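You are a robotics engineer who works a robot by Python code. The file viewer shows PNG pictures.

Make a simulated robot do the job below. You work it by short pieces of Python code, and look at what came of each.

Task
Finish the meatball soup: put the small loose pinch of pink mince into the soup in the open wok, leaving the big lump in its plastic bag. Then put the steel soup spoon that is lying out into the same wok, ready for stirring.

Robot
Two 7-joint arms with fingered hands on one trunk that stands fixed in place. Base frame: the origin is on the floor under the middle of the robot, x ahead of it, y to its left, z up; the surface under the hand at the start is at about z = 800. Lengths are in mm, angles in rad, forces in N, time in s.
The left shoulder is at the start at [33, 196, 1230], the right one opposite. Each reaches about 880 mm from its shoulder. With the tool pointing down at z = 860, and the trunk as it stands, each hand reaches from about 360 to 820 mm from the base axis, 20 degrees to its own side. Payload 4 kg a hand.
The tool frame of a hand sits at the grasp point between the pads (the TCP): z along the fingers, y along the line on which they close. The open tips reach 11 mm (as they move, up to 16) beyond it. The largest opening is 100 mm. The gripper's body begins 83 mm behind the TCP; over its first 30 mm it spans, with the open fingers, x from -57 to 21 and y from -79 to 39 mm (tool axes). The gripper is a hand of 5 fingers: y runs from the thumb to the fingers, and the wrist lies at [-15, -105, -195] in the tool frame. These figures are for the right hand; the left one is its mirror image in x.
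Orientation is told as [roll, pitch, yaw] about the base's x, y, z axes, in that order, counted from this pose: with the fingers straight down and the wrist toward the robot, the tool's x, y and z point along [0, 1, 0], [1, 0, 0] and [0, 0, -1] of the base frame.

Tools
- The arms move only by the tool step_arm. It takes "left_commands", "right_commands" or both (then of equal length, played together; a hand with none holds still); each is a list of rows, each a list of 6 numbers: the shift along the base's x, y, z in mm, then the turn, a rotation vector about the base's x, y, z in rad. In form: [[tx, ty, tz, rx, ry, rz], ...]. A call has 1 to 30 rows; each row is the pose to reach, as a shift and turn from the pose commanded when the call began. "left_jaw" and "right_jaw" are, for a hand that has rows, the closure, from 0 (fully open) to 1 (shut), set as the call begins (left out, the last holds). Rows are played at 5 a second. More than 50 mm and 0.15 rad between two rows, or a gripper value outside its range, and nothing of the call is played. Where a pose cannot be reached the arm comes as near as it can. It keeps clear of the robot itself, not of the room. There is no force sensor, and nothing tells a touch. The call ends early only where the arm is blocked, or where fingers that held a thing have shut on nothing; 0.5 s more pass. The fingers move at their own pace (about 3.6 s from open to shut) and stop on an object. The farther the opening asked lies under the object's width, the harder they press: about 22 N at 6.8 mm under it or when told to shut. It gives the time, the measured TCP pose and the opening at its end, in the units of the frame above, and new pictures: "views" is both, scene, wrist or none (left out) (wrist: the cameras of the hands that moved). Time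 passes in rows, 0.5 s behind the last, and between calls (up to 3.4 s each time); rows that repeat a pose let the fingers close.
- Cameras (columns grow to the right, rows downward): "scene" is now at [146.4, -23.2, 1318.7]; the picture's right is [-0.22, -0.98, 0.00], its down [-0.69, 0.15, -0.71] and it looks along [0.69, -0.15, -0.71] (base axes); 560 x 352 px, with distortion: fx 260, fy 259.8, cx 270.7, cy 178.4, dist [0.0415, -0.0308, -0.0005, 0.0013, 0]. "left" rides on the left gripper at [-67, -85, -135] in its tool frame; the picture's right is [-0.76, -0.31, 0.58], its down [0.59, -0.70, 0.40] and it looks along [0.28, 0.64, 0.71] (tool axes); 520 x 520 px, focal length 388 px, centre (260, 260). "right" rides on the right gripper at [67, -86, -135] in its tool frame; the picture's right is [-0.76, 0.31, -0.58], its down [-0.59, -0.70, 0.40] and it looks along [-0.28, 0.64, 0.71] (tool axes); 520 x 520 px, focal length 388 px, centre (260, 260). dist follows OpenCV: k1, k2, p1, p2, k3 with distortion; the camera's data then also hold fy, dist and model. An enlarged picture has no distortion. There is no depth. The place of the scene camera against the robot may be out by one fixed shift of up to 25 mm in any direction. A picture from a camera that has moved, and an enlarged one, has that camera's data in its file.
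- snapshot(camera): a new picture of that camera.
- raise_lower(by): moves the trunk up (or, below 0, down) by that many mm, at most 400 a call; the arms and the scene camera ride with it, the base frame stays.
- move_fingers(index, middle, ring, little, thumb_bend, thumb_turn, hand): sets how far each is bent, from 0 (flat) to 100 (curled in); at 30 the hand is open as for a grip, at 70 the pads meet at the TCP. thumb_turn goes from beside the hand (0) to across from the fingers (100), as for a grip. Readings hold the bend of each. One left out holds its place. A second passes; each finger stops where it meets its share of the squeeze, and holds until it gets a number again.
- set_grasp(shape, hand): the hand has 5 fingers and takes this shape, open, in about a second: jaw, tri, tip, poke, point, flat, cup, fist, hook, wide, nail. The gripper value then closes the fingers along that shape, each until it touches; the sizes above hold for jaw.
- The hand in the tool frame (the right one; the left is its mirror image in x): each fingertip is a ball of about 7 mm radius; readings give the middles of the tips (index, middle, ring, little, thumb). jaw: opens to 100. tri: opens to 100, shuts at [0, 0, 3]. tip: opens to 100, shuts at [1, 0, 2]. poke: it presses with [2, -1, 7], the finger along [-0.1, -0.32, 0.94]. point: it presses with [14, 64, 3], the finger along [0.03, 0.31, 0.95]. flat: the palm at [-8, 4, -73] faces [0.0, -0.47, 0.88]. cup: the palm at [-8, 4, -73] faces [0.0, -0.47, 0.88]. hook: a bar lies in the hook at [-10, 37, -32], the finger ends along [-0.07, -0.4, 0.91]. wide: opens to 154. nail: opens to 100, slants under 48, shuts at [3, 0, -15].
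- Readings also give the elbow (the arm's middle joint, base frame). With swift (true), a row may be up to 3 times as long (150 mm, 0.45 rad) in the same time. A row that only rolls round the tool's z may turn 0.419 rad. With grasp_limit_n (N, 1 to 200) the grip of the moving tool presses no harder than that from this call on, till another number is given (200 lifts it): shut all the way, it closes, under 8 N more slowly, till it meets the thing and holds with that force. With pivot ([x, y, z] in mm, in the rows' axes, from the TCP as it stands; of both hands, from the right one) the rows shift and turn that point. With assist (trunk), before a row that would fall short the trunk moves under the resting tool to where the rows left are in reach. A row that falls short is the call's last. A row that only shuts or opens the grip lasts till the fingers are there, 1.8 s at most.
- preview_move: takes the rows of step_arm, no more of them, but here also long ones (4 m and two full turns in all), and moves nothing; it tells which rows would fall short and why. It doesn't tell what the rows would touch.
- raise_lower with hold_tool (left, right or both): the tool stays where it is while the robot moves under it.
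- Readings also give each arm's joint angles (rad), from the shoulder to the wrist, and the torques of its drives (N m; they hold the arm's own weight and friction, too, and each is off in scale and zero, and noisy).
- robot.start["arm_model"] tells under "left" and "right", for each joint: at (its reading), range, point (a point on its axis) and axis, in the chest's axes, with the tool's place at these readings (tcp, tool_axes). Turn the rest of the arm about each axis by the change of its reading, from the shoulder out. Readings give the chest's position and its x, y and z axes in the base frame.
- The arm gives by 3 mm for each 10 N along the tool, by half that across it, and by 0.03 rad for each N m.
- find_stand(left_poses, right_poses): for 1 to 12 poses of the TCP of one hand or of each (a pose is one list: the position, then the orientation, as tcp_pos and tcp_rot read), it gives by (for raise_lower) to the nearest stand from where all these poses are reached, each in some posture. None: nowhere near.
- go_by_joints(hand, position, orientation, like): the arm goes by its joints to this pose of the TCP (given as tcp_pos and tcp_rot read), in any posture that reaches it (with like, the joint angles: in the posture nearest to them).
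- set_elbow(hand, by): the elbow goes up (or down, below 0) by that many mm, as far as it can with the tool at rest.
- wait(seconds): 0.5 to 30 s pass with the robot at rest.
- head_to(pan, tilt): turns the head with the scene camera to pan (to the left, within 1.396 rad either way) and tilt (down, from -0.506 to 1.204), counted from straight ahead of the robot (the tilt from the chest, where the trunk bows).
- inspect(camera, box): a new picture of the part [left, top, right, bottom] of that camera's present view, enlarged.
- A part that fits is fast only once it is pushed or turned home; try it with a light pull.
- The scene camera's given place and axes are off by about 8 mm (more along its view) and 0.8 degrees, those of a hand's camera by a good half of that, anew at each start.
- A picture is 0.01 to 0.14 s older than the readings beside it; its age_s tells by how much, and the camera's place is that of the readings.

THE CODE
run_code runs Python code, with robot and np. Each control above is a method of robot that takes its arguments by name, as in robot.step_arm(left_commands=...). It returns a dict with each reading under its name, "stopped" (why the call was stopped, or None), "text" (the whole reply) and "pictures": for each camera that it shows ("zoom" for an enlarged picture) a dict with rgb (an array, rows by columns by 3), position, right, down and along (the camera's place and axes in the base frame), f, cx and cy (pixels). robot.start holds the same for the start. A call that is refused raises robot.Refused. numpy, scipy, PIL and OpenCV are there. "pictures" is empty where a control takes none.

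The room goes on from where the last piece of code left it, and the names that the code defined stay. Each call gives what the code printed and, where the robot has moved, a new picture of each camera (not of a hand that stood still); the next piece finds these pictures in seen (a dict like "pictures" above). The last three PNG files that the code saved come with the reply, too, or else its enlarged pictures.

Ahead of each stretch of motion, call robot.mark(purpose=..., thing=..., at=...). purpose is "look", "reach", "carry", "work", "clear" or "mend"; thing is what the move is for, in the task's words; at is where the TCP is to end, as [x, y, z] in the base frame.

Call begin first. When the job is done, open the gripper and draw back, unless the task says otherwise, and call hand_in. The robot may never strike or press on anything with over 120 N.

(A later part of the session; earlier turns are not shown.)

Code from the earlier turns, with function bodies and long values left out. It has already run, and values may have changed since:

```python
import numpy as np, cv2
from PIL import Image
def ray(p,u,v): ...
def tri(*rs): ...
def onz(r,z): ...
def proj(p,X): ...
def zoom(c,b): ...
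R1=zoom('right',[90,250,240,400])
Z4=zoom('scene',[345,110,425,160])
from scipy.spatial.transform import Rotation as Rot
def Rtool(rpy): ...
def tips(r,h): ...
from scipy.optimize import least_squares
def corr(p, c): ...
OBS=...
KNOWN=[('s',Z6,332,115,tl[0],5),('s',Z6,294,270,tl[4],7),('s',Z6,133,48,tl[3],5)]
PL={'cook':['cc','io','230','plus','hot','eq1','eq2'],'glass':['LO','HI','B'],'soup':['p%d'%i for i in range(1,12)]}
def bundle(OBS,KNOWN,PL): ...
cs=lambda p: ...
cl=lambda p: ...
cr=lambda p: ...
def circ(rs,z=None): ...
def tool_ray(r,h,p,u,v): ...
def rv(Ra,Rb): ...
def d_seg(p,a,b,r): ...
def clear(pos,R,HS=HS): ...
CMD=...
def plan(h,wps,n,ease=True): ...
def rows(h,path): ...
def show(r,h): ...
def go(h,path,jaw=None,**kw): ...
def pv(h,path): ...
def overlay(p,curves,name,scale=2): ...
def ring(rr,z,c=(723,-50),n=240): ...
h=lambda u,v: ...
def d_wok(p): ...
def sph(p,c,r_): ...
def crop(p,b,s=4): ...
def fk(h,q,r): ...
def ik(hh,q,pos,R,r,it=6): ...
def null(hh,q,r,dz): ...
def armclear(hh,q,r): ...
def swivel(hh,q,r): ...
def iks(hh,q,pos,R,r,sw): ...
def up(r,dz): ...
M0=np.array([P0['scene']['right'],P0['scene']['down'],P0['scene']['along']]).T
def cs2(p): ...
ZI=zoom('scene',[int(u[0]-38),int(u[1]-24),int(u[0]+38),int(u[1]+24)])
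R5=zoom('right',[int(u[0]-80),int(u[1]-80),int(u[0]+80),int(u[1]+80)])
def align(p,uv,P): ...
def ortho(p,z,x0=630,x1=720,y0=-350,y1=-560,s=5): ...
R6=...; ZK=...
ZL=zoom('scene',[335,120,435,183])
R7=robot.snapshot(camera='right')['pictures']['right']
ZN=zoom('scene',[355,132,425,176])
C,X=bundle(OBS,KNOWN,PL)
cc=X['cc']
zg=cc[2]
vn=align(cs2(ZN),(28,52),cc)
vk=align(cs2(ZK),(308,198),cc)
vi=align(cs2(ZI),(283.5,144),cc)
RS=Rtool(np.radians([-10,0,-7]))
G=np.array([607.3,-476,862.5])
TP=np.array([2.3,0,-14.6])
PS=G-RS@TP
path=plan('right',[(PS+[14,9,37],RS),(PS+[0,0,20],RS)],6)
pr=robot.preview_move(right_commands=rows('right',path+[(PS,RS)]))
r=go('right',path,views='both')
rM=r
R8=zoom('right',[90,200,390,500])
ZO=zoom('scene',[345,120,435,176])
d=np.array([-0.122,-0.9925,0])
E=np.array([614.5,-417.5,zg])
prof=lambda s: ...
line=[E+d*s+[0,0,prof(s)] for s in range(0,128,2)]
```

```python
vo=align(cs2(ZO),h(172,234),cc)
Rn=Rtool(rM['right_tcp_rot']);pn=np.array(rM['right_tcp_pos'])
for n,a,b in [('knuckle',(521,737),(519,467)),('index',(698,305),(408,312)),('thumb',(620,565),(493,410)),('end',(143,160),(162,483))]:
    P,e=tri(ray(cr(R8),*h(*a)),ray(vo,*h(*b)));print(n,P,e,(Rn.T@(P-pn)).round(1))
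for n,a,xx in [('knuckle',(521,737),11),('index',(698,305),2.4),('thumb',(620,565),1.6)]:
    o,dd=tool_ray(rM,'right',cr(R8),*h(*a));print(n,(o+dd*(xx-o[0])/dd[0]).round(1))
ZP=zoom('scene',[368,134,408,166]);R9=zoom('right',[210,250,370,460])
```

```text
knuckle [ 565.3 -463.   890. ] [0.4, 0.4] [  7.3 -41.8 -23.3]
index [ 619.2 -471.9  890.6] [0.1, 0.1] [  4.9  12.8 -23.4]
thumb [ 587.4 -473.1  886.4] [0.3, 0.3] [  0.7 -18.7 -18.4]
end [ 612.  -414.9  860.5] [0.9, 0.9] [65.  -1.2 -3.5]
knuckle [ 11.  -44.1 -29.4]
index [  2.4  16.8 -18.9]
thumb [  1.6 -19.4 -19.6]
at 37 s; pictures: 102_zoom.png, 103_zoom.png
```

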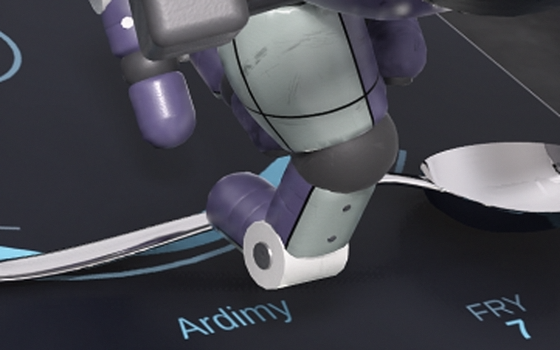

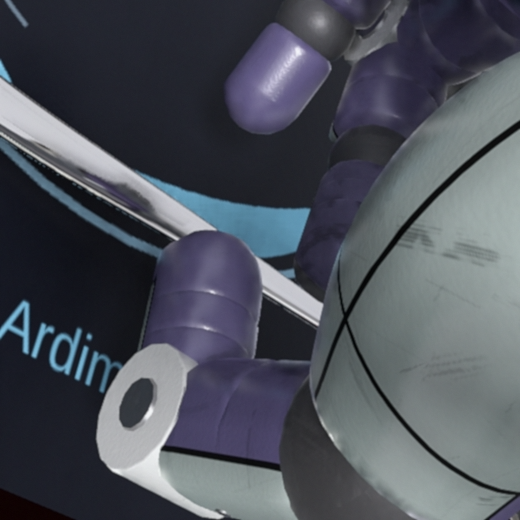

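```python
PS2=PS+[0.3,0,-2.0]
path=plan('right',[(PS2,RS)],4)
r=go('right',path);rN=r;print(tips(r,'right')[[0,4]])
if r['stopped'] is None:
    RA=zoom('right',[90,200,390,500])
    r=go('right',[(PS2,RS)],jaw=1.0,grasp_limit_n=5,views='both');rO=r;print(tips(r,'right')[[0,4]])
    RB=zoom('right',[90,200,390,500]);ZQ=zoom('scene',[345,120,435,176])
```

```text
stopped None t 38.6
  tcp_pos [608.4, -481.2, 847.7]
  tcp_rot [-0.176, -0.003, -0.119]
  width 22.3
  bend [72.0, 91.0, 94.0, 96.0, 48.0, 100.0]
  fingertips [[3.1, 18.3, -13.9], [-8.5, -10.2, -32.4], [-23.4, -16.5, -40.5], [-34.3, -15.9, -47.3], [1.6, -19.5, -14.9]]
  joint angles [0.663, 0.892, -0.567, 1.272, 0.682, -0.967, 0.258]
  joint torques [13.1, 9.68, 6.09, 4.07, -0.07, 0.56, -0.04]
  elbow [187.1, -454.5, 1061.7]
  chest [14.7, 0.8, 1232.1]
  cmd [ 607.  -480.8  846.5]
[[ 627.18263185 -477.92076983  860.89732511]
 [ 589.49187172 -474.72528388  862.03111077]]
stopped None t 40.3
  tcp_pos [606.7, -480.6, 846.3]
  tcp_rot [-0.176, -0.001, -0.119]
  width 3.7
  bend [77.0, 96.0, 97.0, 100.0, 47.0, 100.0]
  fingertips [[4.7, 9.3, -15.8], [-8.3, -15.2, -38.9], [-22.6, -18.2, -46.7], [-31.9, -17.5, -55.8], [4.0, -10.9, -15.3]]
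  joint angles [0.661, 0.892, -0.569, 1.274, 0.681, -0.967, 0.26]
  joint torques [14.05, 10.89, 6.66, 4.59, -0.17, 0.59, -0.04]
  elbow [187.0, -454.5, 1058.4]
  chest [15.0, 0.7, 1232.0]
  cmd [ 607.  -480.8  846.5]
[[ 616.79738978 -474.3607707   861.04227721]
 [ 596.64841111 -472.73392472  860.65236637]]
at 40 s; pictures: scene, right, 105_zoom.png, 107_zoom.png, 108_zoom.png
```

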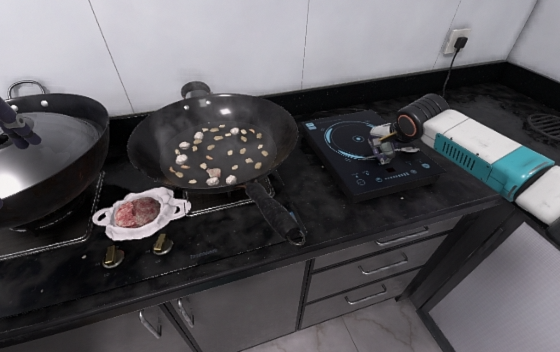

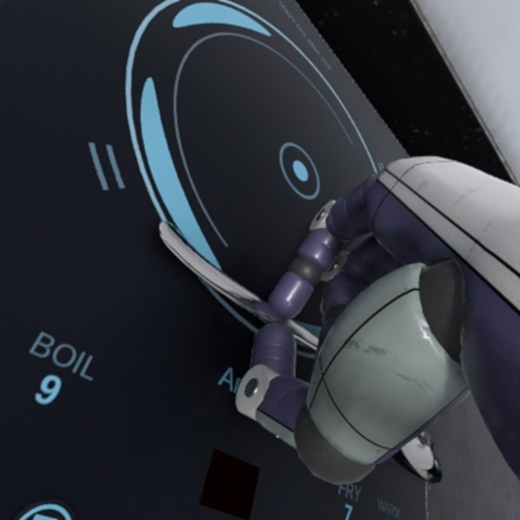

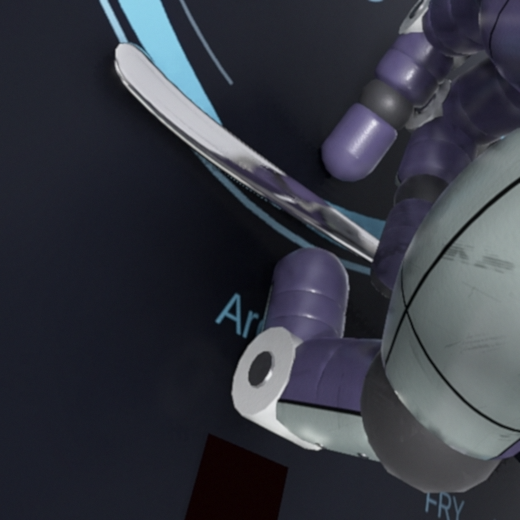

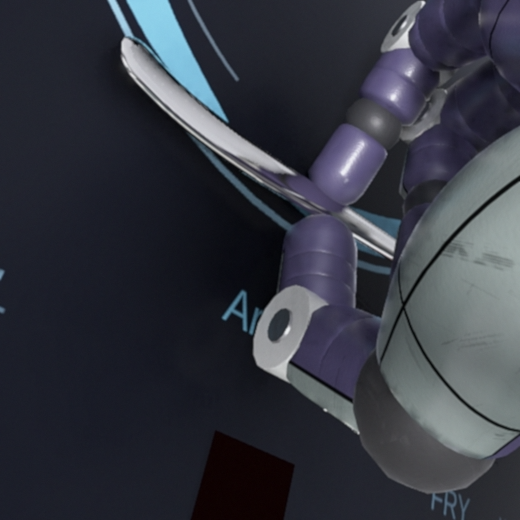

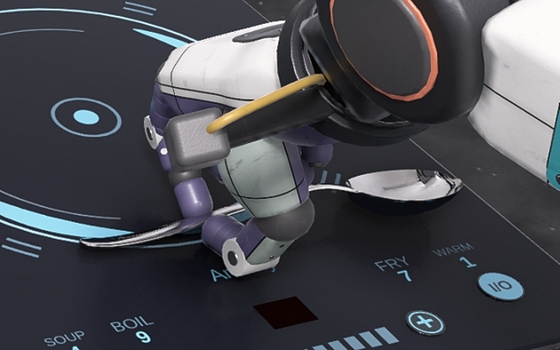

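```python
robot.mark(purpose='carry',thing='steel soup spoon',at=[705,110,925])
path=[(PS2+[0,0,z],RS) for z in (3,9,17,25,32)]
r=go('right',path,grasp_limit_n=10,views='both');rP=r;print(tips(r,'right')[[0,4]])
RC=zoom('right',[90,170,440,520]);ZR=zoom('scene',[345,110,445,173])
```

```text
stopped None t 41.6
  tcp_pos [608.2, -480.8, 878.4]
  tcp_rot [-0.176, -0.001, -0.119]
  width 0.1
  bend [79.0, 100.0, 100.0, 100.0, 48.0, 100.0]
  fingertips [[5.5, 5.6, -16.5], [-7.5, -15.2, -45.7], [-23.3, -17.8, -53.0], [-31.8, -17.6, -61.6], [2.9, -8.9, -16.1]]
  joint angles [0.688, 0.922, -0.553, 1.33, 0.703, -1.035, 0.262]
  joint torques [14.51, 10.91, 7.08, 3.85, -0.17, 0.58, -0.11]
  elbow [186.1, -459.7, 1070.9]
  chest [14.9, 0.7, 1232.0]
  cmd [ 607.  -480.8  878.5]
[[ 614.73107246 -473.2176748   893.68768907]
 [ 600.02134814 -474.10751125  893.73460949]]
at 42 s; pictures: scene, right, 111_zoom.png, 112_zoom.png
```

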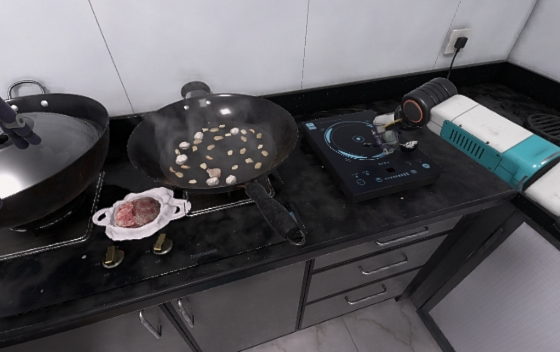

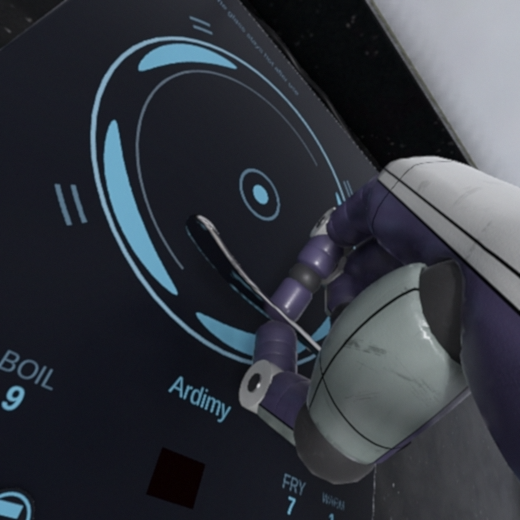

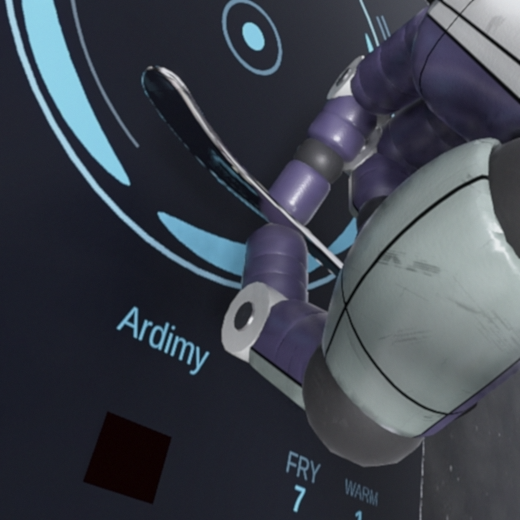

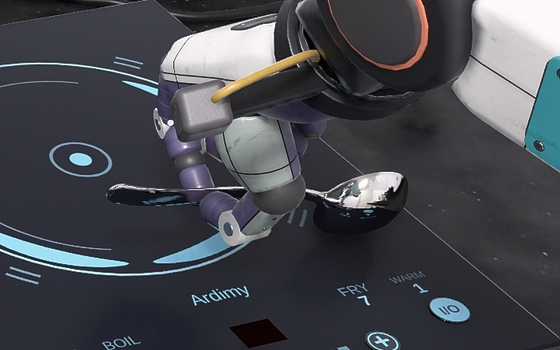

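```python
# spoon frame: a along handle end->bowl, b across, c toward concave side; origin on the handle s=56
S0=56
def spoon_pts():
    o=[];w=lambda s:np.interp(s,[0,3,17,37,57,77,97,117,128],[2,5,5.6,5.2,4.3,3.5,2.9,2.6,3])
    for s in range(0,129,3):
        for k in (-1,1):o.append([s-S0,k*w(s),prof(s)-prof(S0)])
    for t in np.linspace(0,6.28,48):o.append([153.5-S0+25*np.cos(t),22.3*np.sin(t),14.5-prof(S0)])
    for t in np.linspace(-1,1,15):
        o.append([153.5-S0+25*t,0,14.5*t*t-prof(S0)]);o.append([153.5-S0,22.3*t,14.5*t*t-prof(S0)])
    return np.array(o)
SP=spoon_pts()
B0=np.array([[-1,0,0],[0,0,1],[0,1,0.]]).T;print(np.linalg.det(B0))
def sp_world(x,r,P):
    Rn=Rtool(r['right_tcp_rot']);pn=np.array(r['right_tcp_pos'])
    return pn+(x[:3]+np.atleast_2d(P)@(Rot.from_rotvec(x[3:]).as_matrix()@B0).T)@Rn.T
END=[-S0,0,3-prof(S0)];BOWL=[153.5-S0,0,12-prof(S0)];NECK=[128-S0,0,15-prof(S0)]
def fit(r,obs):
    ft=np.array(r['right_fingertips']);mid=(ft[0]+ft[4])/2+[0,0,-2]
    def f(x):
        o=[]
        for p,P,uv in obs:o+=list((proj(p,sp_world(x,r,P)[0])-uv)/p['f']*np.linalg.norm(p['position']-np.array(r['right_tcp_pos'])))
        return np.r_[o,(x[:3]-mid)/[4,1,2],x[3]/0.1]
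    o=least_squares(f,np.r_[mid,0,0,0],x_scale=[1,1,1,.01,.01,.01]);print(o.x.round(3),o.fun.round(1));return o.x
off=vo['position']-cs2(ZO)['position'];print(off)
def cs3(p):q=cs2(p);q['position']=q['position']+off;return q
xs=fit(rP,[(cr(RC),END,(148,69)),(cs3(ZR),END,(107,192)),(cs3(ZR),BOWL,(367,203)),(cs3(ZR),NECK,(325,198))])
print(sp_world(xs,rP,[END,BOWL]),sp_world(xs,rP,SP)[:,2].min(),zg)
overlay(cr(RC),[(sp_world(xs,rP,SP),(255,0,0))],'a.png');overlay(cs3(ZR),[(sp_world(xs,rP,SP),(255,0,0))],'b.png')
RD_=zoom('right',[235,270,335,370]);Image.fromarray((255*(RD_['rgb']/255.)**0.65).astype(np.uint8)).save('c.png')
```

```text
1.0
[ 2.08753085 -1.7810911   0.04725412]
[  4.861  -1.759 -20.714  -0.002   0.366   0.032] [ 1.   0.3 -0.6  1.   0.9  0.5 -1.3 -0.5  0.2 -0.1 -1.2 -0. ]
[[ 610.3417013  -417.05681256  908.52371869]
 [ 596.64550779 -567.43453094  879.50293139]] 857.1121406210382 853.6472541221975
at 42 s; pictures: a.png, b.png, c.png
```

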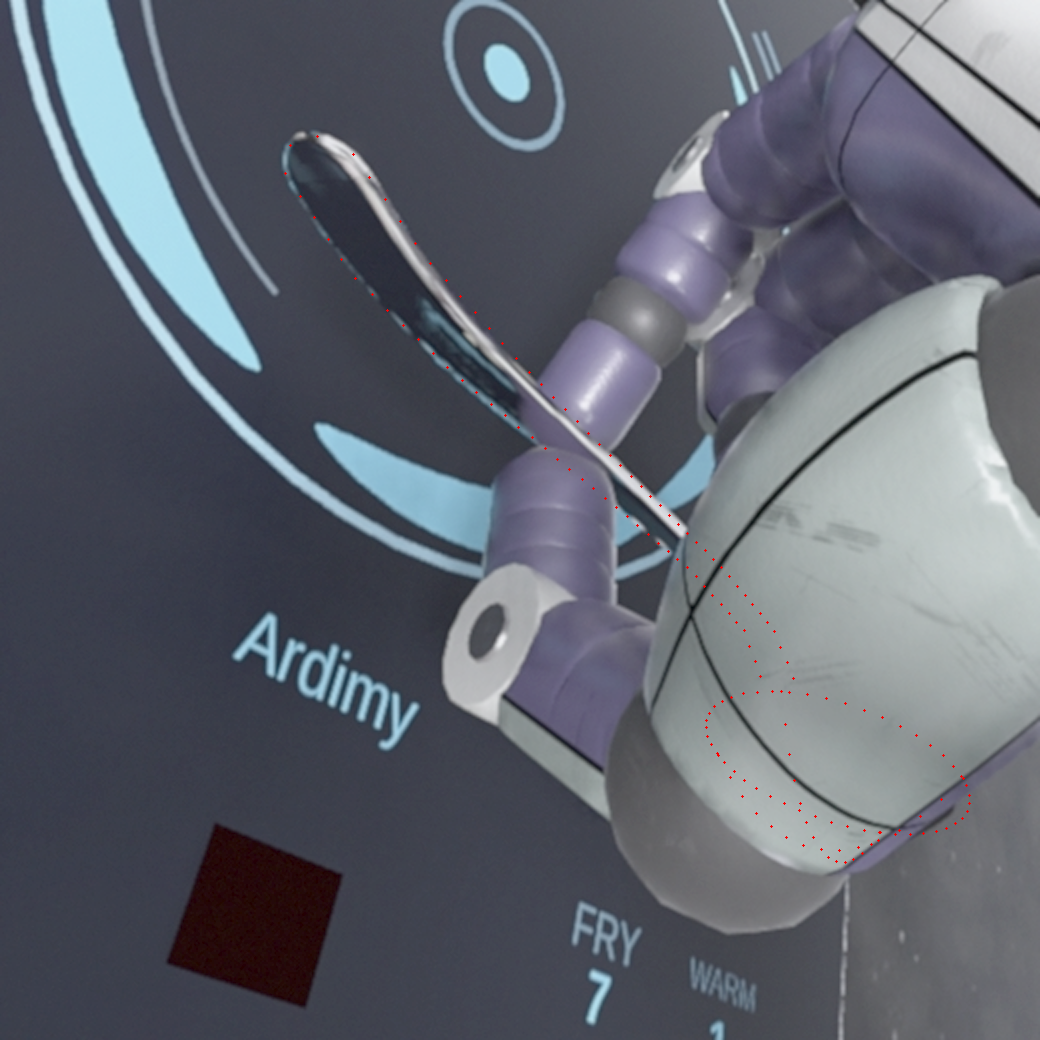

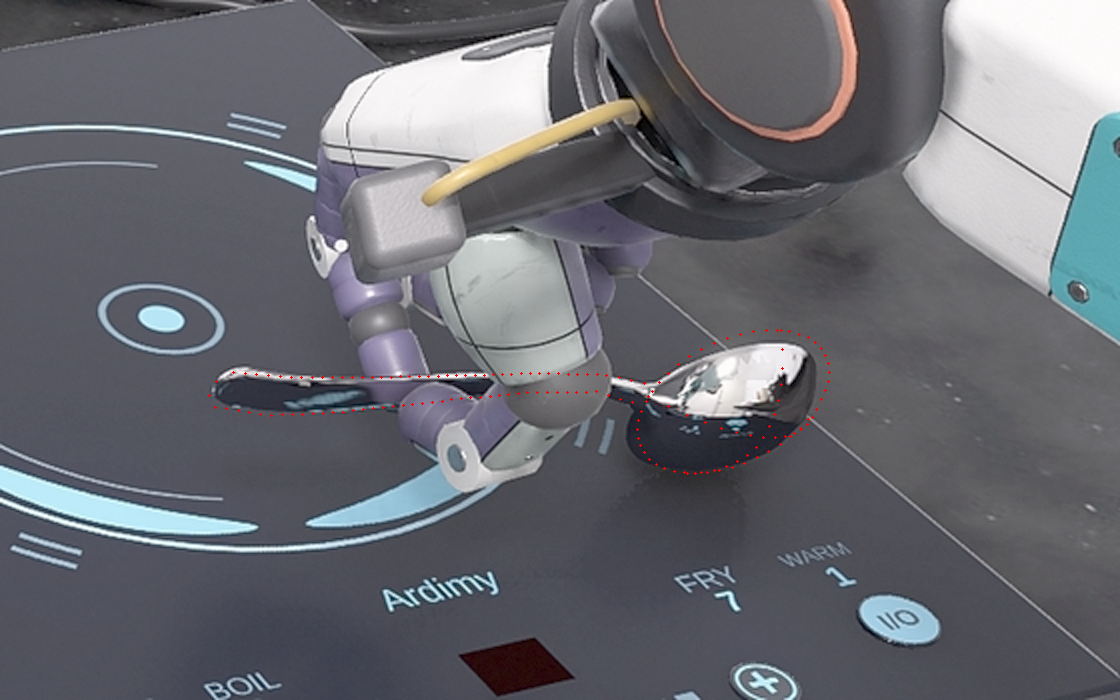

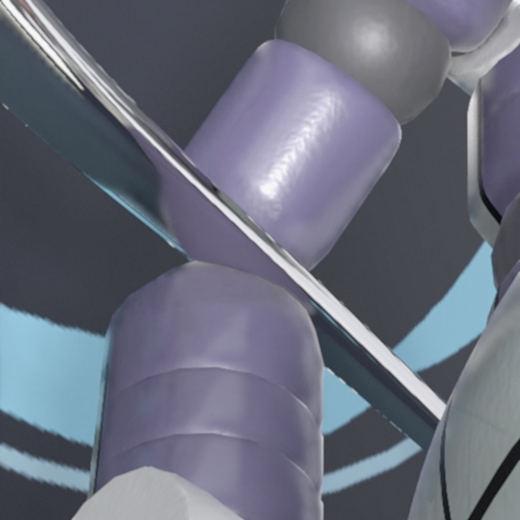

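```python
p0=CMD['right'][0]
path=[(p0+[z*0.15,z*0.25,z],RS) for z in (3,10,20,32,44,54)]
r=go('right',path,grasp_limit_n=16,views='both');rQ=r;print(tips(r,'right')[[0,4]])
RE=zoom('right',[90,130,440,480]);ZS=zoom('scene',[335,95,455,170])
```

```text
stopped None t 43.2
  tcp_pos [614.7, -468.2, 931.2]
  tcp_rot [-0.176, -0.001, -0.119]
  width 0.1
  bend [79.0, 100.0, 100.0, 100.0, 48.0, 100.0]
  fingertips [[6.5, 5.3, -15.9], [-9.0, -15.3, -49.0], [-23.1, -19.5, -54.2], [-32.2, -16.8, -62.7], [2.5, -8.4, -14.6]]
  joint angles [0.77, 0.93, -0.541, 1.396, 0.717, -1.168, 0.267]
  joint torques [15.29, 9.91, 7.41, 4.07, -0.22, 0.64, -0.08]
  elbow [197.4, -463.5, 1087.2]
  chest [15.2, 0.7, 1232.0]
  cmd [ 615.1 -467.3  932.5]
[[ 621.03836787 -459.70887359  945.72156551]
 [ 606.94127416 -462.21885527  945.12831939]]
at 43 s; pictures: scene, right, 116_zoom.png, 117_zoom.png
```

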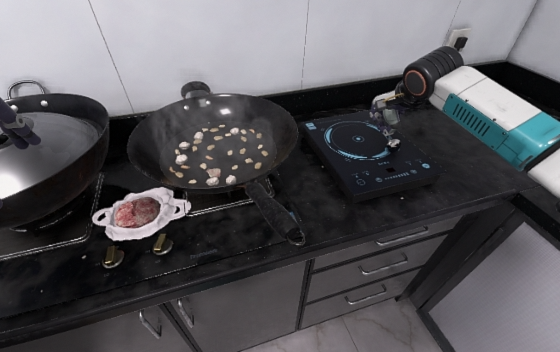

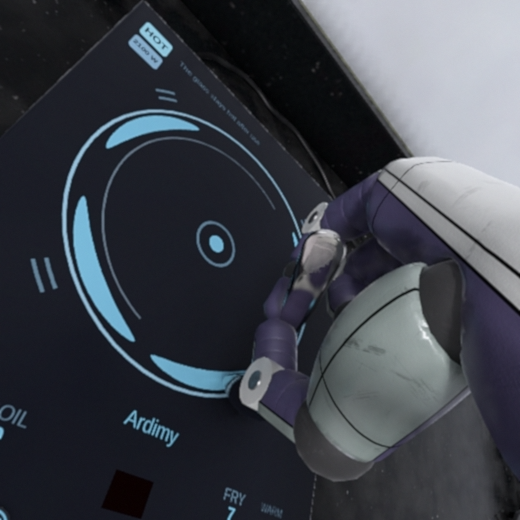

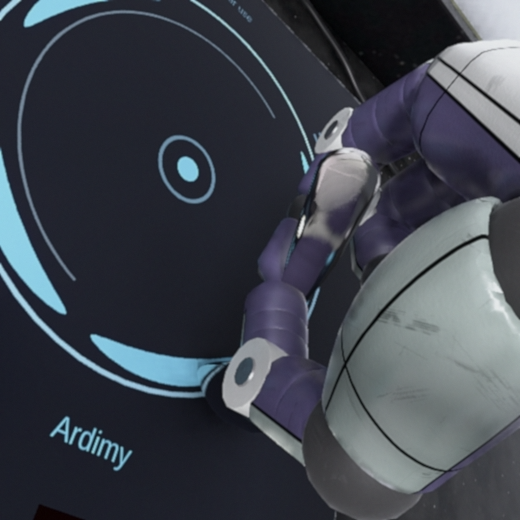

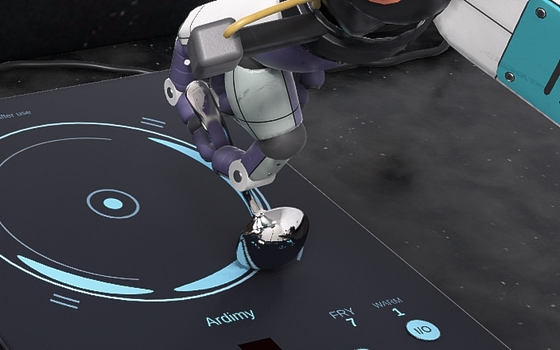

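```python
ZT=zoom('scene',[366,108,416,156]);RF=zoom('right',[210,210,410,410])
def fit(r,obs,x0=None):
    ft=np.array(r['right_fingertips']);mid=(ft[0]+ft[4])/2+[0,0,-2];n=ft[0]-ft[4];n/=np.linalg.norm(n)
    def f(x):
        o=[];Rs=Rot.from_rotvec(x[3:]).as_matrix()@B0
        for p,P,uv in obs:o+=list((proj(p,sp_world(x,r,P)[0])-uv)/p['f']*np.linalg.norm(p['position']-sp_world(x,r,P)[0]))
        e=Rs.T@(mid-x[:3]);e[2]-=0.2*e[0]
        return np.r_[o,e/[6,2,1],(Rs[:,1]@n)/0.15]
    o=least_squares(f,np.r_[mid,0,1.0,0] if x0 is None else x0,x_scale=[1,1,1,.01,.01,.01]);print(o.x.round(3),o.fun.round(1));return o.x
xs=fit(rQ,[(cr(RE),END,(350,156)),(cs3(ZS),END,(199,83)),(cs3(ZS),BOWL,(275,238)),(cs3(ZS),NECK,(259,213))])
print(sp_world(xs,rQ,[END,BOWL]),sp_world(xs,rQ,SP)[:,2].min(),zg)
print((Rtool(rQ['right_tcp_rot'])@Rot.from_rotvec(xs[3:]).as_matrix()@B0).T.round(2))
overlay(cr(RF),[(sp_world(xs,rQ,SP),(255,0,0))],'a.png');overlay(cs3(ZT),[(sp_world(xs,rQ,SP),(255,0,0))],'b.png')
```

```text
[  1.354  -2.304 -25.798   0.166   1.067  -0.138] [ 1.2  1.2 -2.1  0.7 -0.   0.4 -0.6 -0.2  1.   3.3  0.7  0. ]
[[ 610.03662513 -427.60437972 1000.68665239]
 [ 612.63571616 -522.54519982  879.76214948]] 855.6666467654862 853.6472541221975
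[[-0.04 -0.62 -0.78]
 [-0.11  0.78 -0.62]
 [ 0.99  0.06 -0.1 ]]
at 43 s; pictures: a.png, b.png
```

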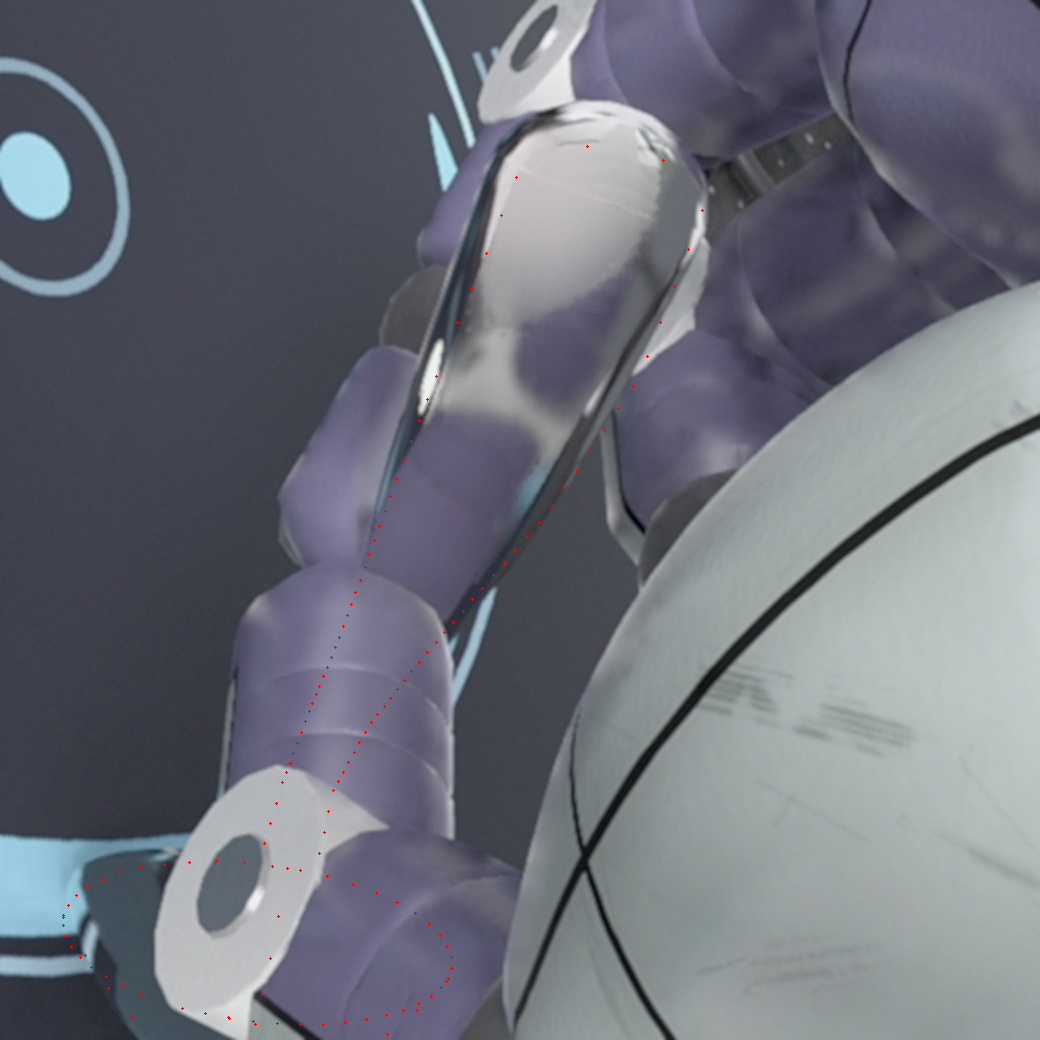

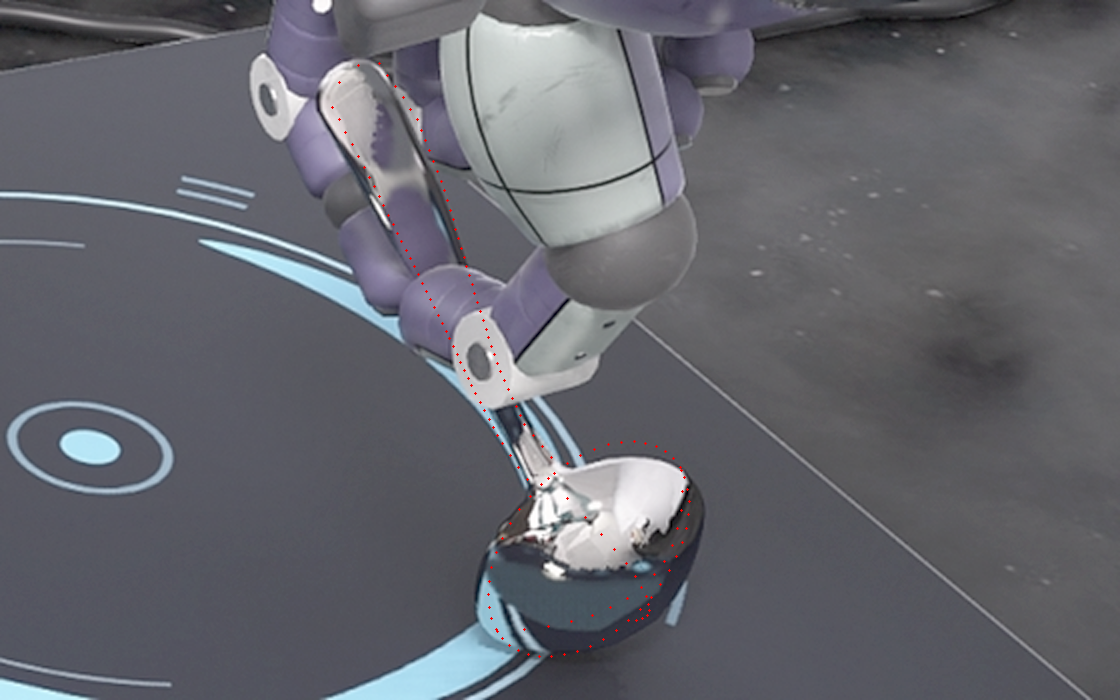

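```python
RL=Rtool(np.radians([-10,-7,-7]))
PLAY=np.array([616,-440,864.5])-RL@[4.5,-1.5,-15.3]
robot.mark(purpose='mend',thing='steel soup spoon',at=[float(a) for a in PLAY.round()])
p0=CMD['right'][0]
path=plan('right',[(p0+[0,17,-24],Rtool(np.radians([-10,-2,-7]))),(PLAY,RL)],8)
r=go('right',path,views='both');rR=r;print(tips(r,'right')[[0,4]])
RG_=zoom('right',[90,170,440,520]);ZU=zoom('scene',[330,112,440,181])
```

```text
stopped None t 46.0
  tcp_pos [616.6, -450.2, 850.7]
  tcp_rot [-0.175, -0.118, -0.12]
  width 0.1
  bend [80.0, 100.0, 100.0, 100.0, 97.0, 100.0]
  fingertips [[4.8, 2.3, -17.2], [-9.0, -15.3, -49.0], [-23.1, -19.5, -54.2], [-32.2, -16.8, -62.7], [2.0, -6.5, -16.0]]
  joint angles [0.586, 0.878, -0.538, 1.391, 0.531, -0.911, 0.412]
  joint torques [13.73, 11.49, 7.53, 4.91, -0.28, 0.76, 0.01]
  elbow [174.0, -448.8, 1047.1]
  chest [14.9, 0.7, 1232.0]
  cmd [ 618.3 -447.4  850.5]
[[ 617.90997222 -442.580679    866.96037885]
 [ 608.96005895 -444.48915374  865.23504509]]
at 46 s; pictures: scene, right, 122_zoom.png, 123_zoom.png
```

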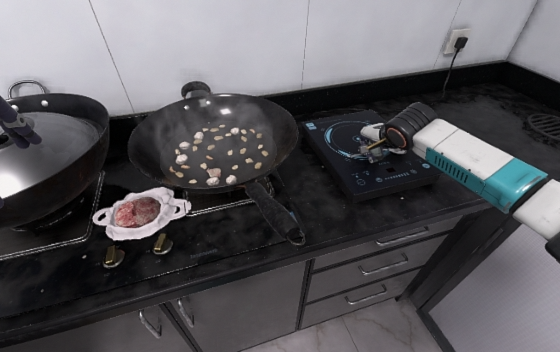

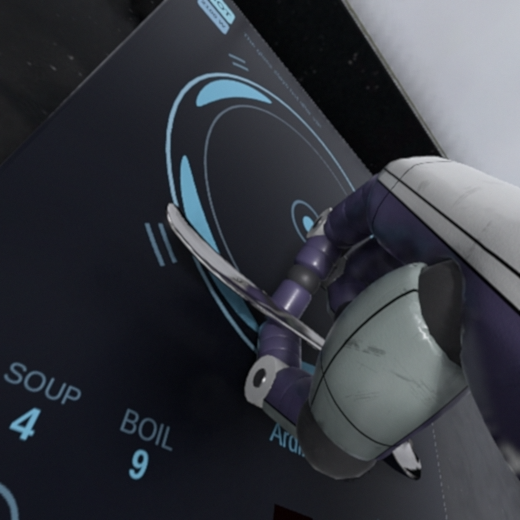

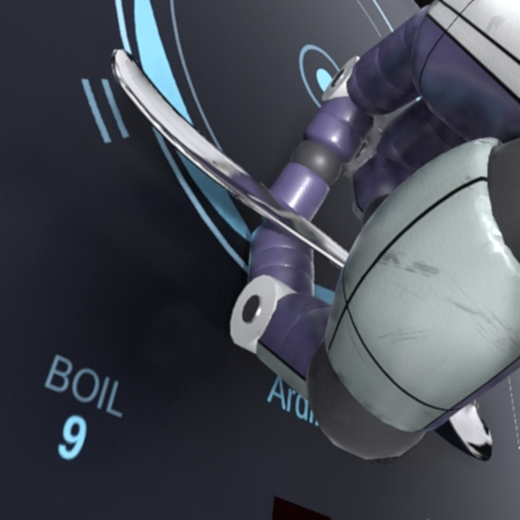

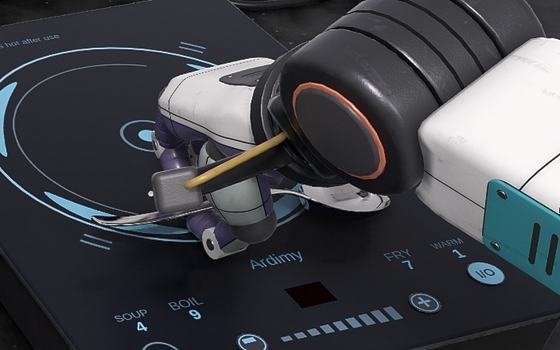

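```python
path=[(PLAY+[0,0,-1.5],RL),(PLAY+[0,0,-1.5],RL),(PLAY+[0,0,-1],RL),(PLAY+[0,0,0],RL)]
r=go('right',path,jaw=0.68,views='wrist');rS=r;print(tips(r,'right')[[0,4]])
RH_=zoom('right',[90,170,440,520])
```

```text
stopped None t 48.0
  tcp_pos [617.5, -448.3, 849.0]
  tcp_rot [-0.174, -0.119, -0.12]
  width 31.9
  bend [69.0, 91.0, 94.0, 96.0, 47.0, 100.0]
  fingertips [[1.9, 23.0, -13.5], [-9.0, -13.2, -32.1], [-23.1, -16.9, -41.7], [-32.3, -16.4, -48.9], [2.5, -23.6, -15.3]]
  joint angles [0.59, 0.871, -0.541, 1.391, 0.525, -0.913, 0.415]
  joint torques [14.1, 10.94, 7.16, 4.87, -0.41, 0.59, 0.01]
  elbow [174.2, -447.8, 1046.6]
  chest [15.4, 2.2, 1232.8]
  cmd [ 618.3 -447.4  850.5]
[[ 639.1485261  -446.67140586  864.60605648]
 [ 593.12217215 -440.21247886  860.73087853]]
at 48 s; pictures: scene, right, 126_zoom.png
```

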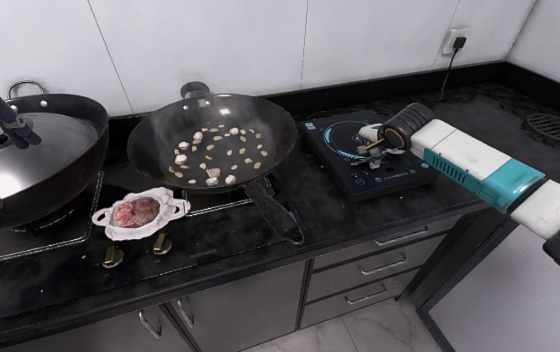

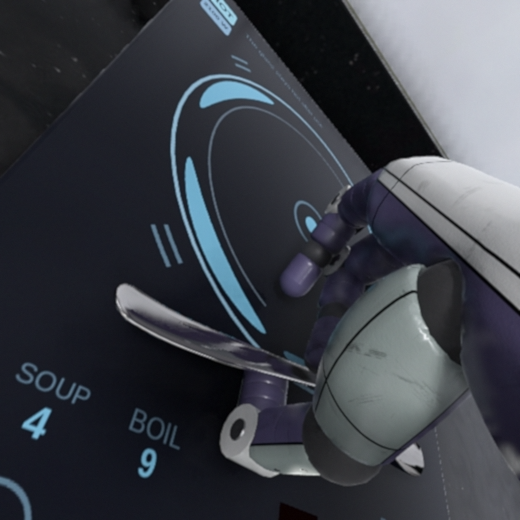

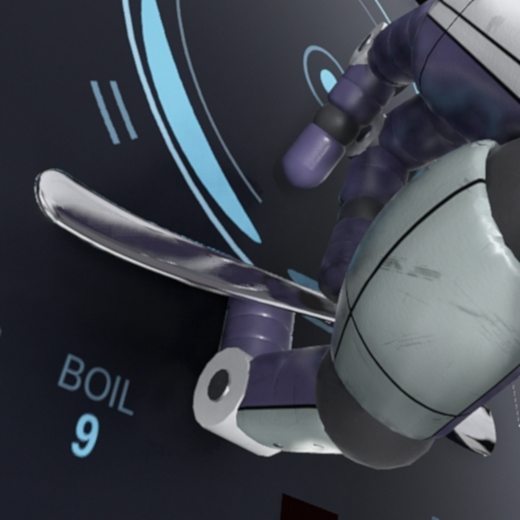

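```python
RT=Rtool(np.radians([-10,0,-7]))
robot.mark(purpose='mend',thing='steel soup spoon',at=[float(a) for a in (PLAY+[28,0,22]).round()])
path=[(PLAY+[8,0,8],Rtool(np.radians([-10,-4.5,-7]))),(PLAY+[17,0,15],Rtool(np.radians([-10,-2,-7]))),(PLAY+[23,0,19],RT),(PLAY+[26,0,21],RT),(PLAY+[28,0,22],RT)]
r=go('right',path,jaw=0.34,views='both');rT=r;print(tips(r,'right'))
RI=zoom('right',[90,170,440,520]);ZV=zoom('scene',[330,112,440,181])
```

```text
stopped None t 49.5
  tcp_pos [645.0, -447.1, 872.1]
  tcp_rot [-0.171, 0.001, -0.127]
  width 65.4
  bend [46.0, 91.0, 94.0, 96.0, 38.0, 100.0]
  fingertips [[-0.2, 39.9, -0.2], [-9.0, -13.2, -32.1], [-23.1, -16.9, -41.7], [-32.3, -16.4, -48.9], [0.4, -41.2, -2.2]]
  joint angles [0.791, 0.785, -0.585, 1.204, 0.623, -1.056, 0.257]
  joint torques [15.63, 8.77, 6.42, 4.93, -0.26, 0.69, -0.02]
  elbow [222.7, -427.8, 1061.5]
  chest [15.0, 2.1, 1232.8]
  cmd [ 646.3 -447.4  872.5]
[[ 684.55821651 -452.31545228  872.29121648]
 [ 631.50776699 -448.81121836  905.2765185 ]
 [ 626.29639947 -460.50608036  917.13956413]
 [ 625.80788027 -468.34797137  925.79959267]
 [ 604.23125625 -441.11957702  874.24104501]]
at 50 s; pictures: scene, right, 129_zoom.png, 130_zoom.png
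```

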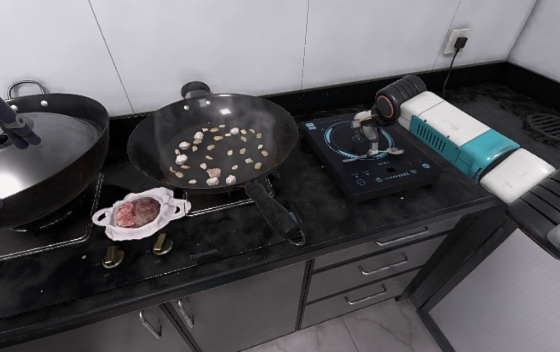

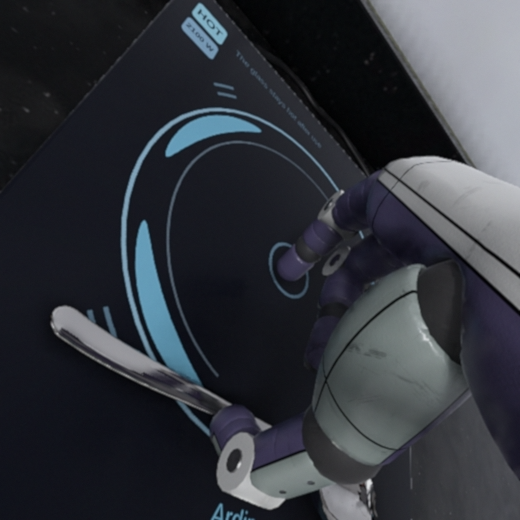

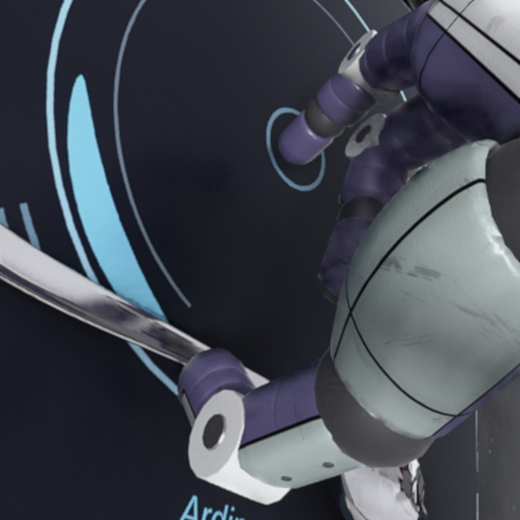

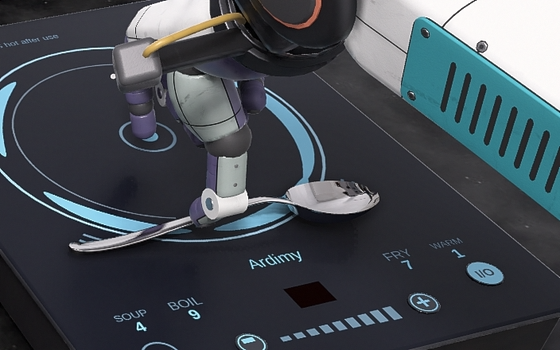

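```python
ZW=zoom('scene',[340,134,410,178]);RJ=zoom('right',[30,280,270,520]);ZX=zoom('scene',[380,141,410,162])
vv=align(cs2(ZV),(148,135),cc);off=vv['position']-cs2(ZV)['position'];print(off)
print('end',onz(ray(vv,69,245),zg+3),onz(ray(cr(rT['pictures']['right']),51,313),zg+3))
print('neck',onz(ray(vv,289,199),zg+15),'bowl',onz(ray(vv,334,197),zg+14.5))
print([ (k,proj(vv,X[k]).round(1)) for k in PL['cook']])
```

```text
[ 1.88753085 -1.4810911   0.04725412]
end [ 622.2 -374.6  856.6] [ 619.1 -373.7  856.6]
neck [ 609.9 -501.7  868.6] bowl [ 604.6 -527.3  868.1]
[('cc', array([148. , 135.1])), ('io', array([483.8, 275.3])), ('230', array([161.6, 357.4])), ('plus', array([422.3, 305.2])), ('hot', array([-99. ,  62.8])), ('eq1', array([ 95.8, 241.9])), ('eq2', array([190.8,  47.8])), ('tipA', array([  5. , 156.4])), ('arc', array([176.2, 218.2]))]
at 50 s; pictures: 132_zoom.png, 133_zoom.png, 134_zoom.png
```

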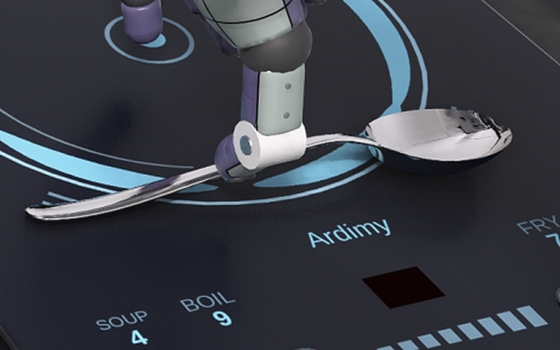

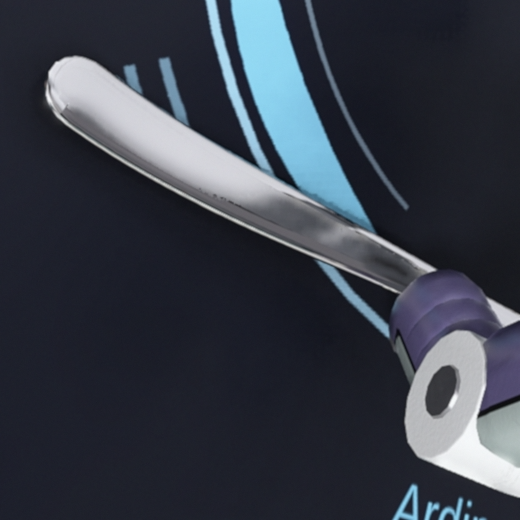

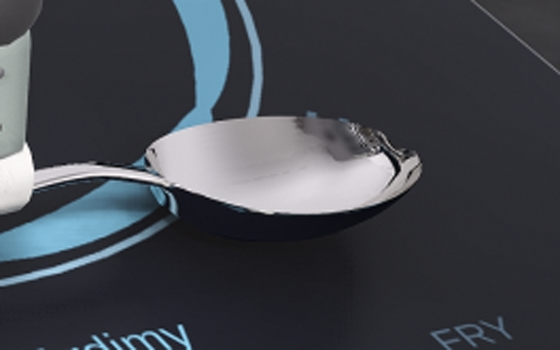

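```python
def lying(x,P):
    # x: end x,y, yaw, roll
    a=np.array([np.sin(x[2]),-np.cos(x[2]),0]);c=np.array([0,0,1.]);b=np.cross(c,a)
    Q=np.atleast_2d(P)+[S0,0,prof(S0)]
    A0=np.array([17,0,1.7]);A1=np.array([153.5,0,24.]);ax=(A1-A0)/np.linalg.norm(A1-A0)
    Q=(Q-A0)@Rot.from_rotvec(ax*x[3]).as_matrix().T+A0
    return np.array([x[0],x[1],zg])+Q@np.array([a,b,c])
RIM=np.array([[153.5-S0+25*np.cos(t),22.3*np.sin(t),14.5-prof(S0)] for t in np.linspace(0,6.283,400)])
CL=np.array([[s-S0,0,prof(s)-prof(S0)] for s in np.linspace(0,128,400)])
def projs(p,W):
    Q=W-p['position'];d=Q@p['along'];return np.c_[p['f']*(Q@p['right'])/d+p['cx'],p['f']*(Q@p['down'])/d+p['cy']]
def fitl(obs,x0):
    def f(x):
        o=[]
        for p,P,uvs in obs:
            W=lying(x,P);U=projs(p,W);k=((W[0]-p['position'])@p['along'])/p['f']
            o+=[np.linalg.norm(U-uv,axis=1).min()*k for uv in uvs]
        return o
    o=least_squares(f,x0,x_scale=[1,1,.01,.05],diff_step=None);print(o.x[:2].round(1),np.degrees(o.x[2:]).round(1),o.fun.round(1));return o.x
x1=fitl([(vi,RIM,[(368,132),(420,111),(488,143),(440,167),(395,161),(465,118)]),(vi,CL,[(110,232),(200,205),(280,175),(340,152)]),(vi,[END],[(85,232)])],[671,-363,0.01,0.01])
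obs=[(cs3(ZX),RIM,[(146,155),(250,116),(422,170),(290,213),(200,198),(360,128)]),(cs3(ZW),CL,[(60,213),(130,198),(190,177),(330,139)]),(cs3(ZW),[END],[(26,210)]),(cr(RJ),[END],[(51,71)]),(cr(RJ),CL,[(110,120),(220,182),(330,235),(400,272)])]
x2=fitl(obs,[619,-374,-0.09,0.01])
print(lying(x2,[[s-S0,0,prof(s)-prof(S0)] for s in (57,77,85,94)]))
overlay(cs3(ZW),[(lying(x2,SP),(255,0,0))],'a.png');overlay(cr(RJ),[(lying(x2,SP),(255,0,0))],'b.png')
```

```text
[ 669.5 -364.4] [ 1.6 -3.6] [0.7 0.4 0.2 1.  0.4 1.3 0.5 0.9 1.4 0.4 2. ]
[ 618.8 -373.7] [ -4.4 -13.5] [0.2 0.1 0.4 0.2 0.1 0.2 0.1 0.2 0.5 0.3 1.7 0.6 0.9 0.4 0.1 0.1]
[[ 614.51741157 -430.58528011  862.23736537]
 [ 613.17500566 -450.54479677  866.31482059]
 [ 612.62884052 -458.52771804  867.90688579]
 [ 612.01440473 -467.50850448  869.69795913]]
at 50 s; pictures: a.png, b.png
```

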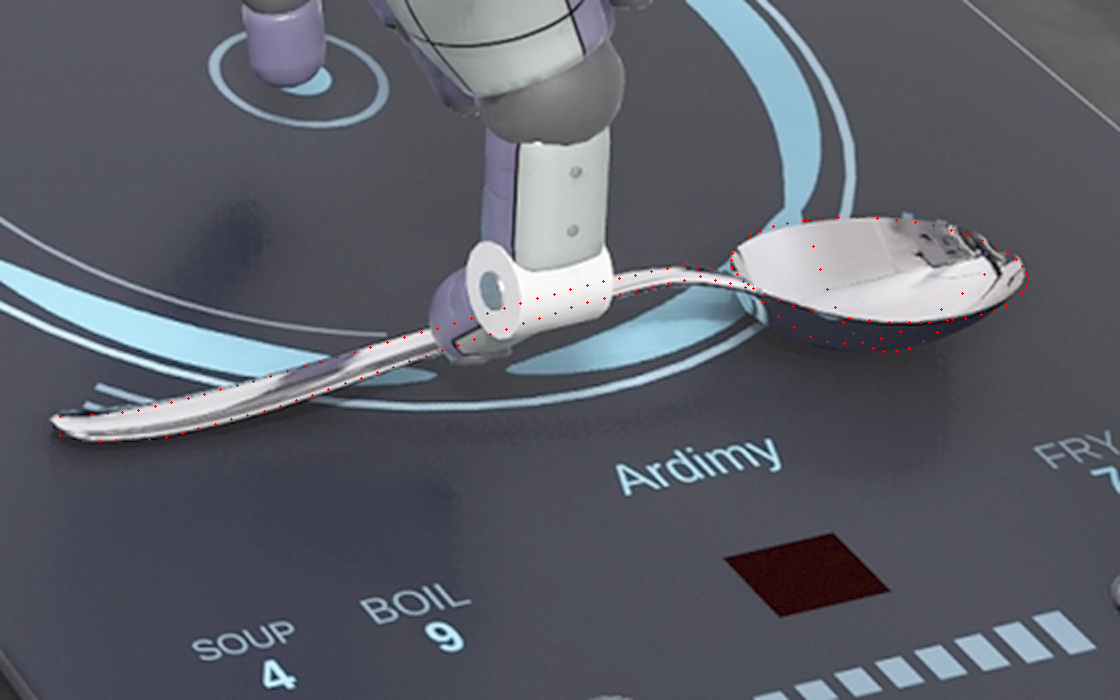

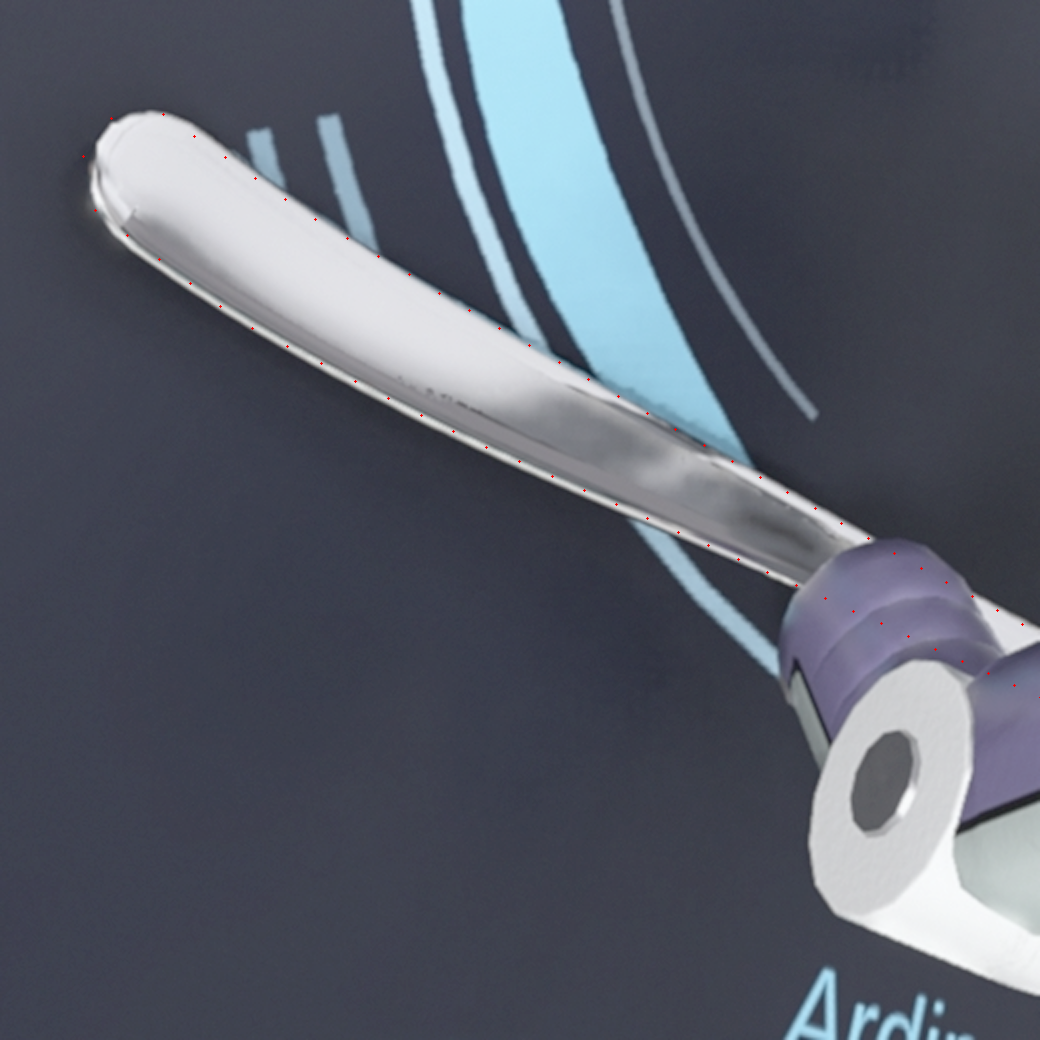

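```python
RS=Rtool(np.radians([-16,5,-4.2]))
G=np.array([612.5,-460.5,867.6]);TP=np.array([0,0,3.5]);PS=G-RS@TP
robot.mark(purpose='reach',thing='steel soup spoon',at=[float(a) for a in PS.round()])
path=plan('right',[(PS+[0,0,22],RS)],4)
r=go('right',path)
r=robot.set_grasp(shape='tri',hand='right');show(r,'right');rU=r
RK_=zoom('right',[90,170,440,520]);ZY=zoom('scene',[335,122,420,175])
overlay(cs3(ZY),[(lying(x2,SP),(255,0,0)),(tips(r,'right')[[0,1,4]],(0,255,0))],'a.png');overlay(cr(RK_),[(lying(x2,SP),(255,0,0)),(tips(r,'right')[[0,1,4]],(0,255,0))],'b.png')
```

```text
stopped None t 50.8
  tcp_pos [611.5, -458.7, 894.0]
  tcp_rot [-0.277, 0.083, -0.077]
  width 65.4
  bend [46.0, 91.0, 94.0, 96.0, 38.0, 100.0]
  fingertips [[-0.2, 39.9, -0.2], [-9.0, -13.2, -32.1], [-23.1, -16.9, -41.7], [-32.3, -16.4, -48.9], [0.4, -41.2, -2.2]]
  joint angles [0.798, 0.88, -0.637, 1.339, 0.651, -1.189, 0.223]
  joint torques [15.82, 8.9, 7.03, 4.02, -0.21, 0.49, -0.1]
  elbow [208.9, -446.6, 1077.2]
  chest [14.4, -0.0, 1230.9]
  cmd [ 612.9 -459.6  893. ]
stopped None t 51.7
  tcp_pos [611.8, -458.6, 893.9]
  tcp_rot [-0.277, 0.083, -0.077]
  width 97.2
  bend [30.0, 34.0, 94.0, 96.0, 29.0, 97.0]
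  fingertips [[9.4, 55.4, -0.3], [-9.5, 52.2, 3.9], [-23.1, -16.9, -41.7], [-32.3, -16.4, -48.9], [2.1, -58.1, 3.0]]
  joint angles [0.798, 0.878, -0.637, 1.337, 0.651, -1.189, 0.223]
  joint torques [15.25, 9.2, 7.0, 4.37, -0.32, 0.64, -0.03]
  elbow [214.0, -449.8, 1076.5]
  chest [14.4, -0.0, 1230.9]
at 52 s; pictures: scene, right, a.png, b.png
```

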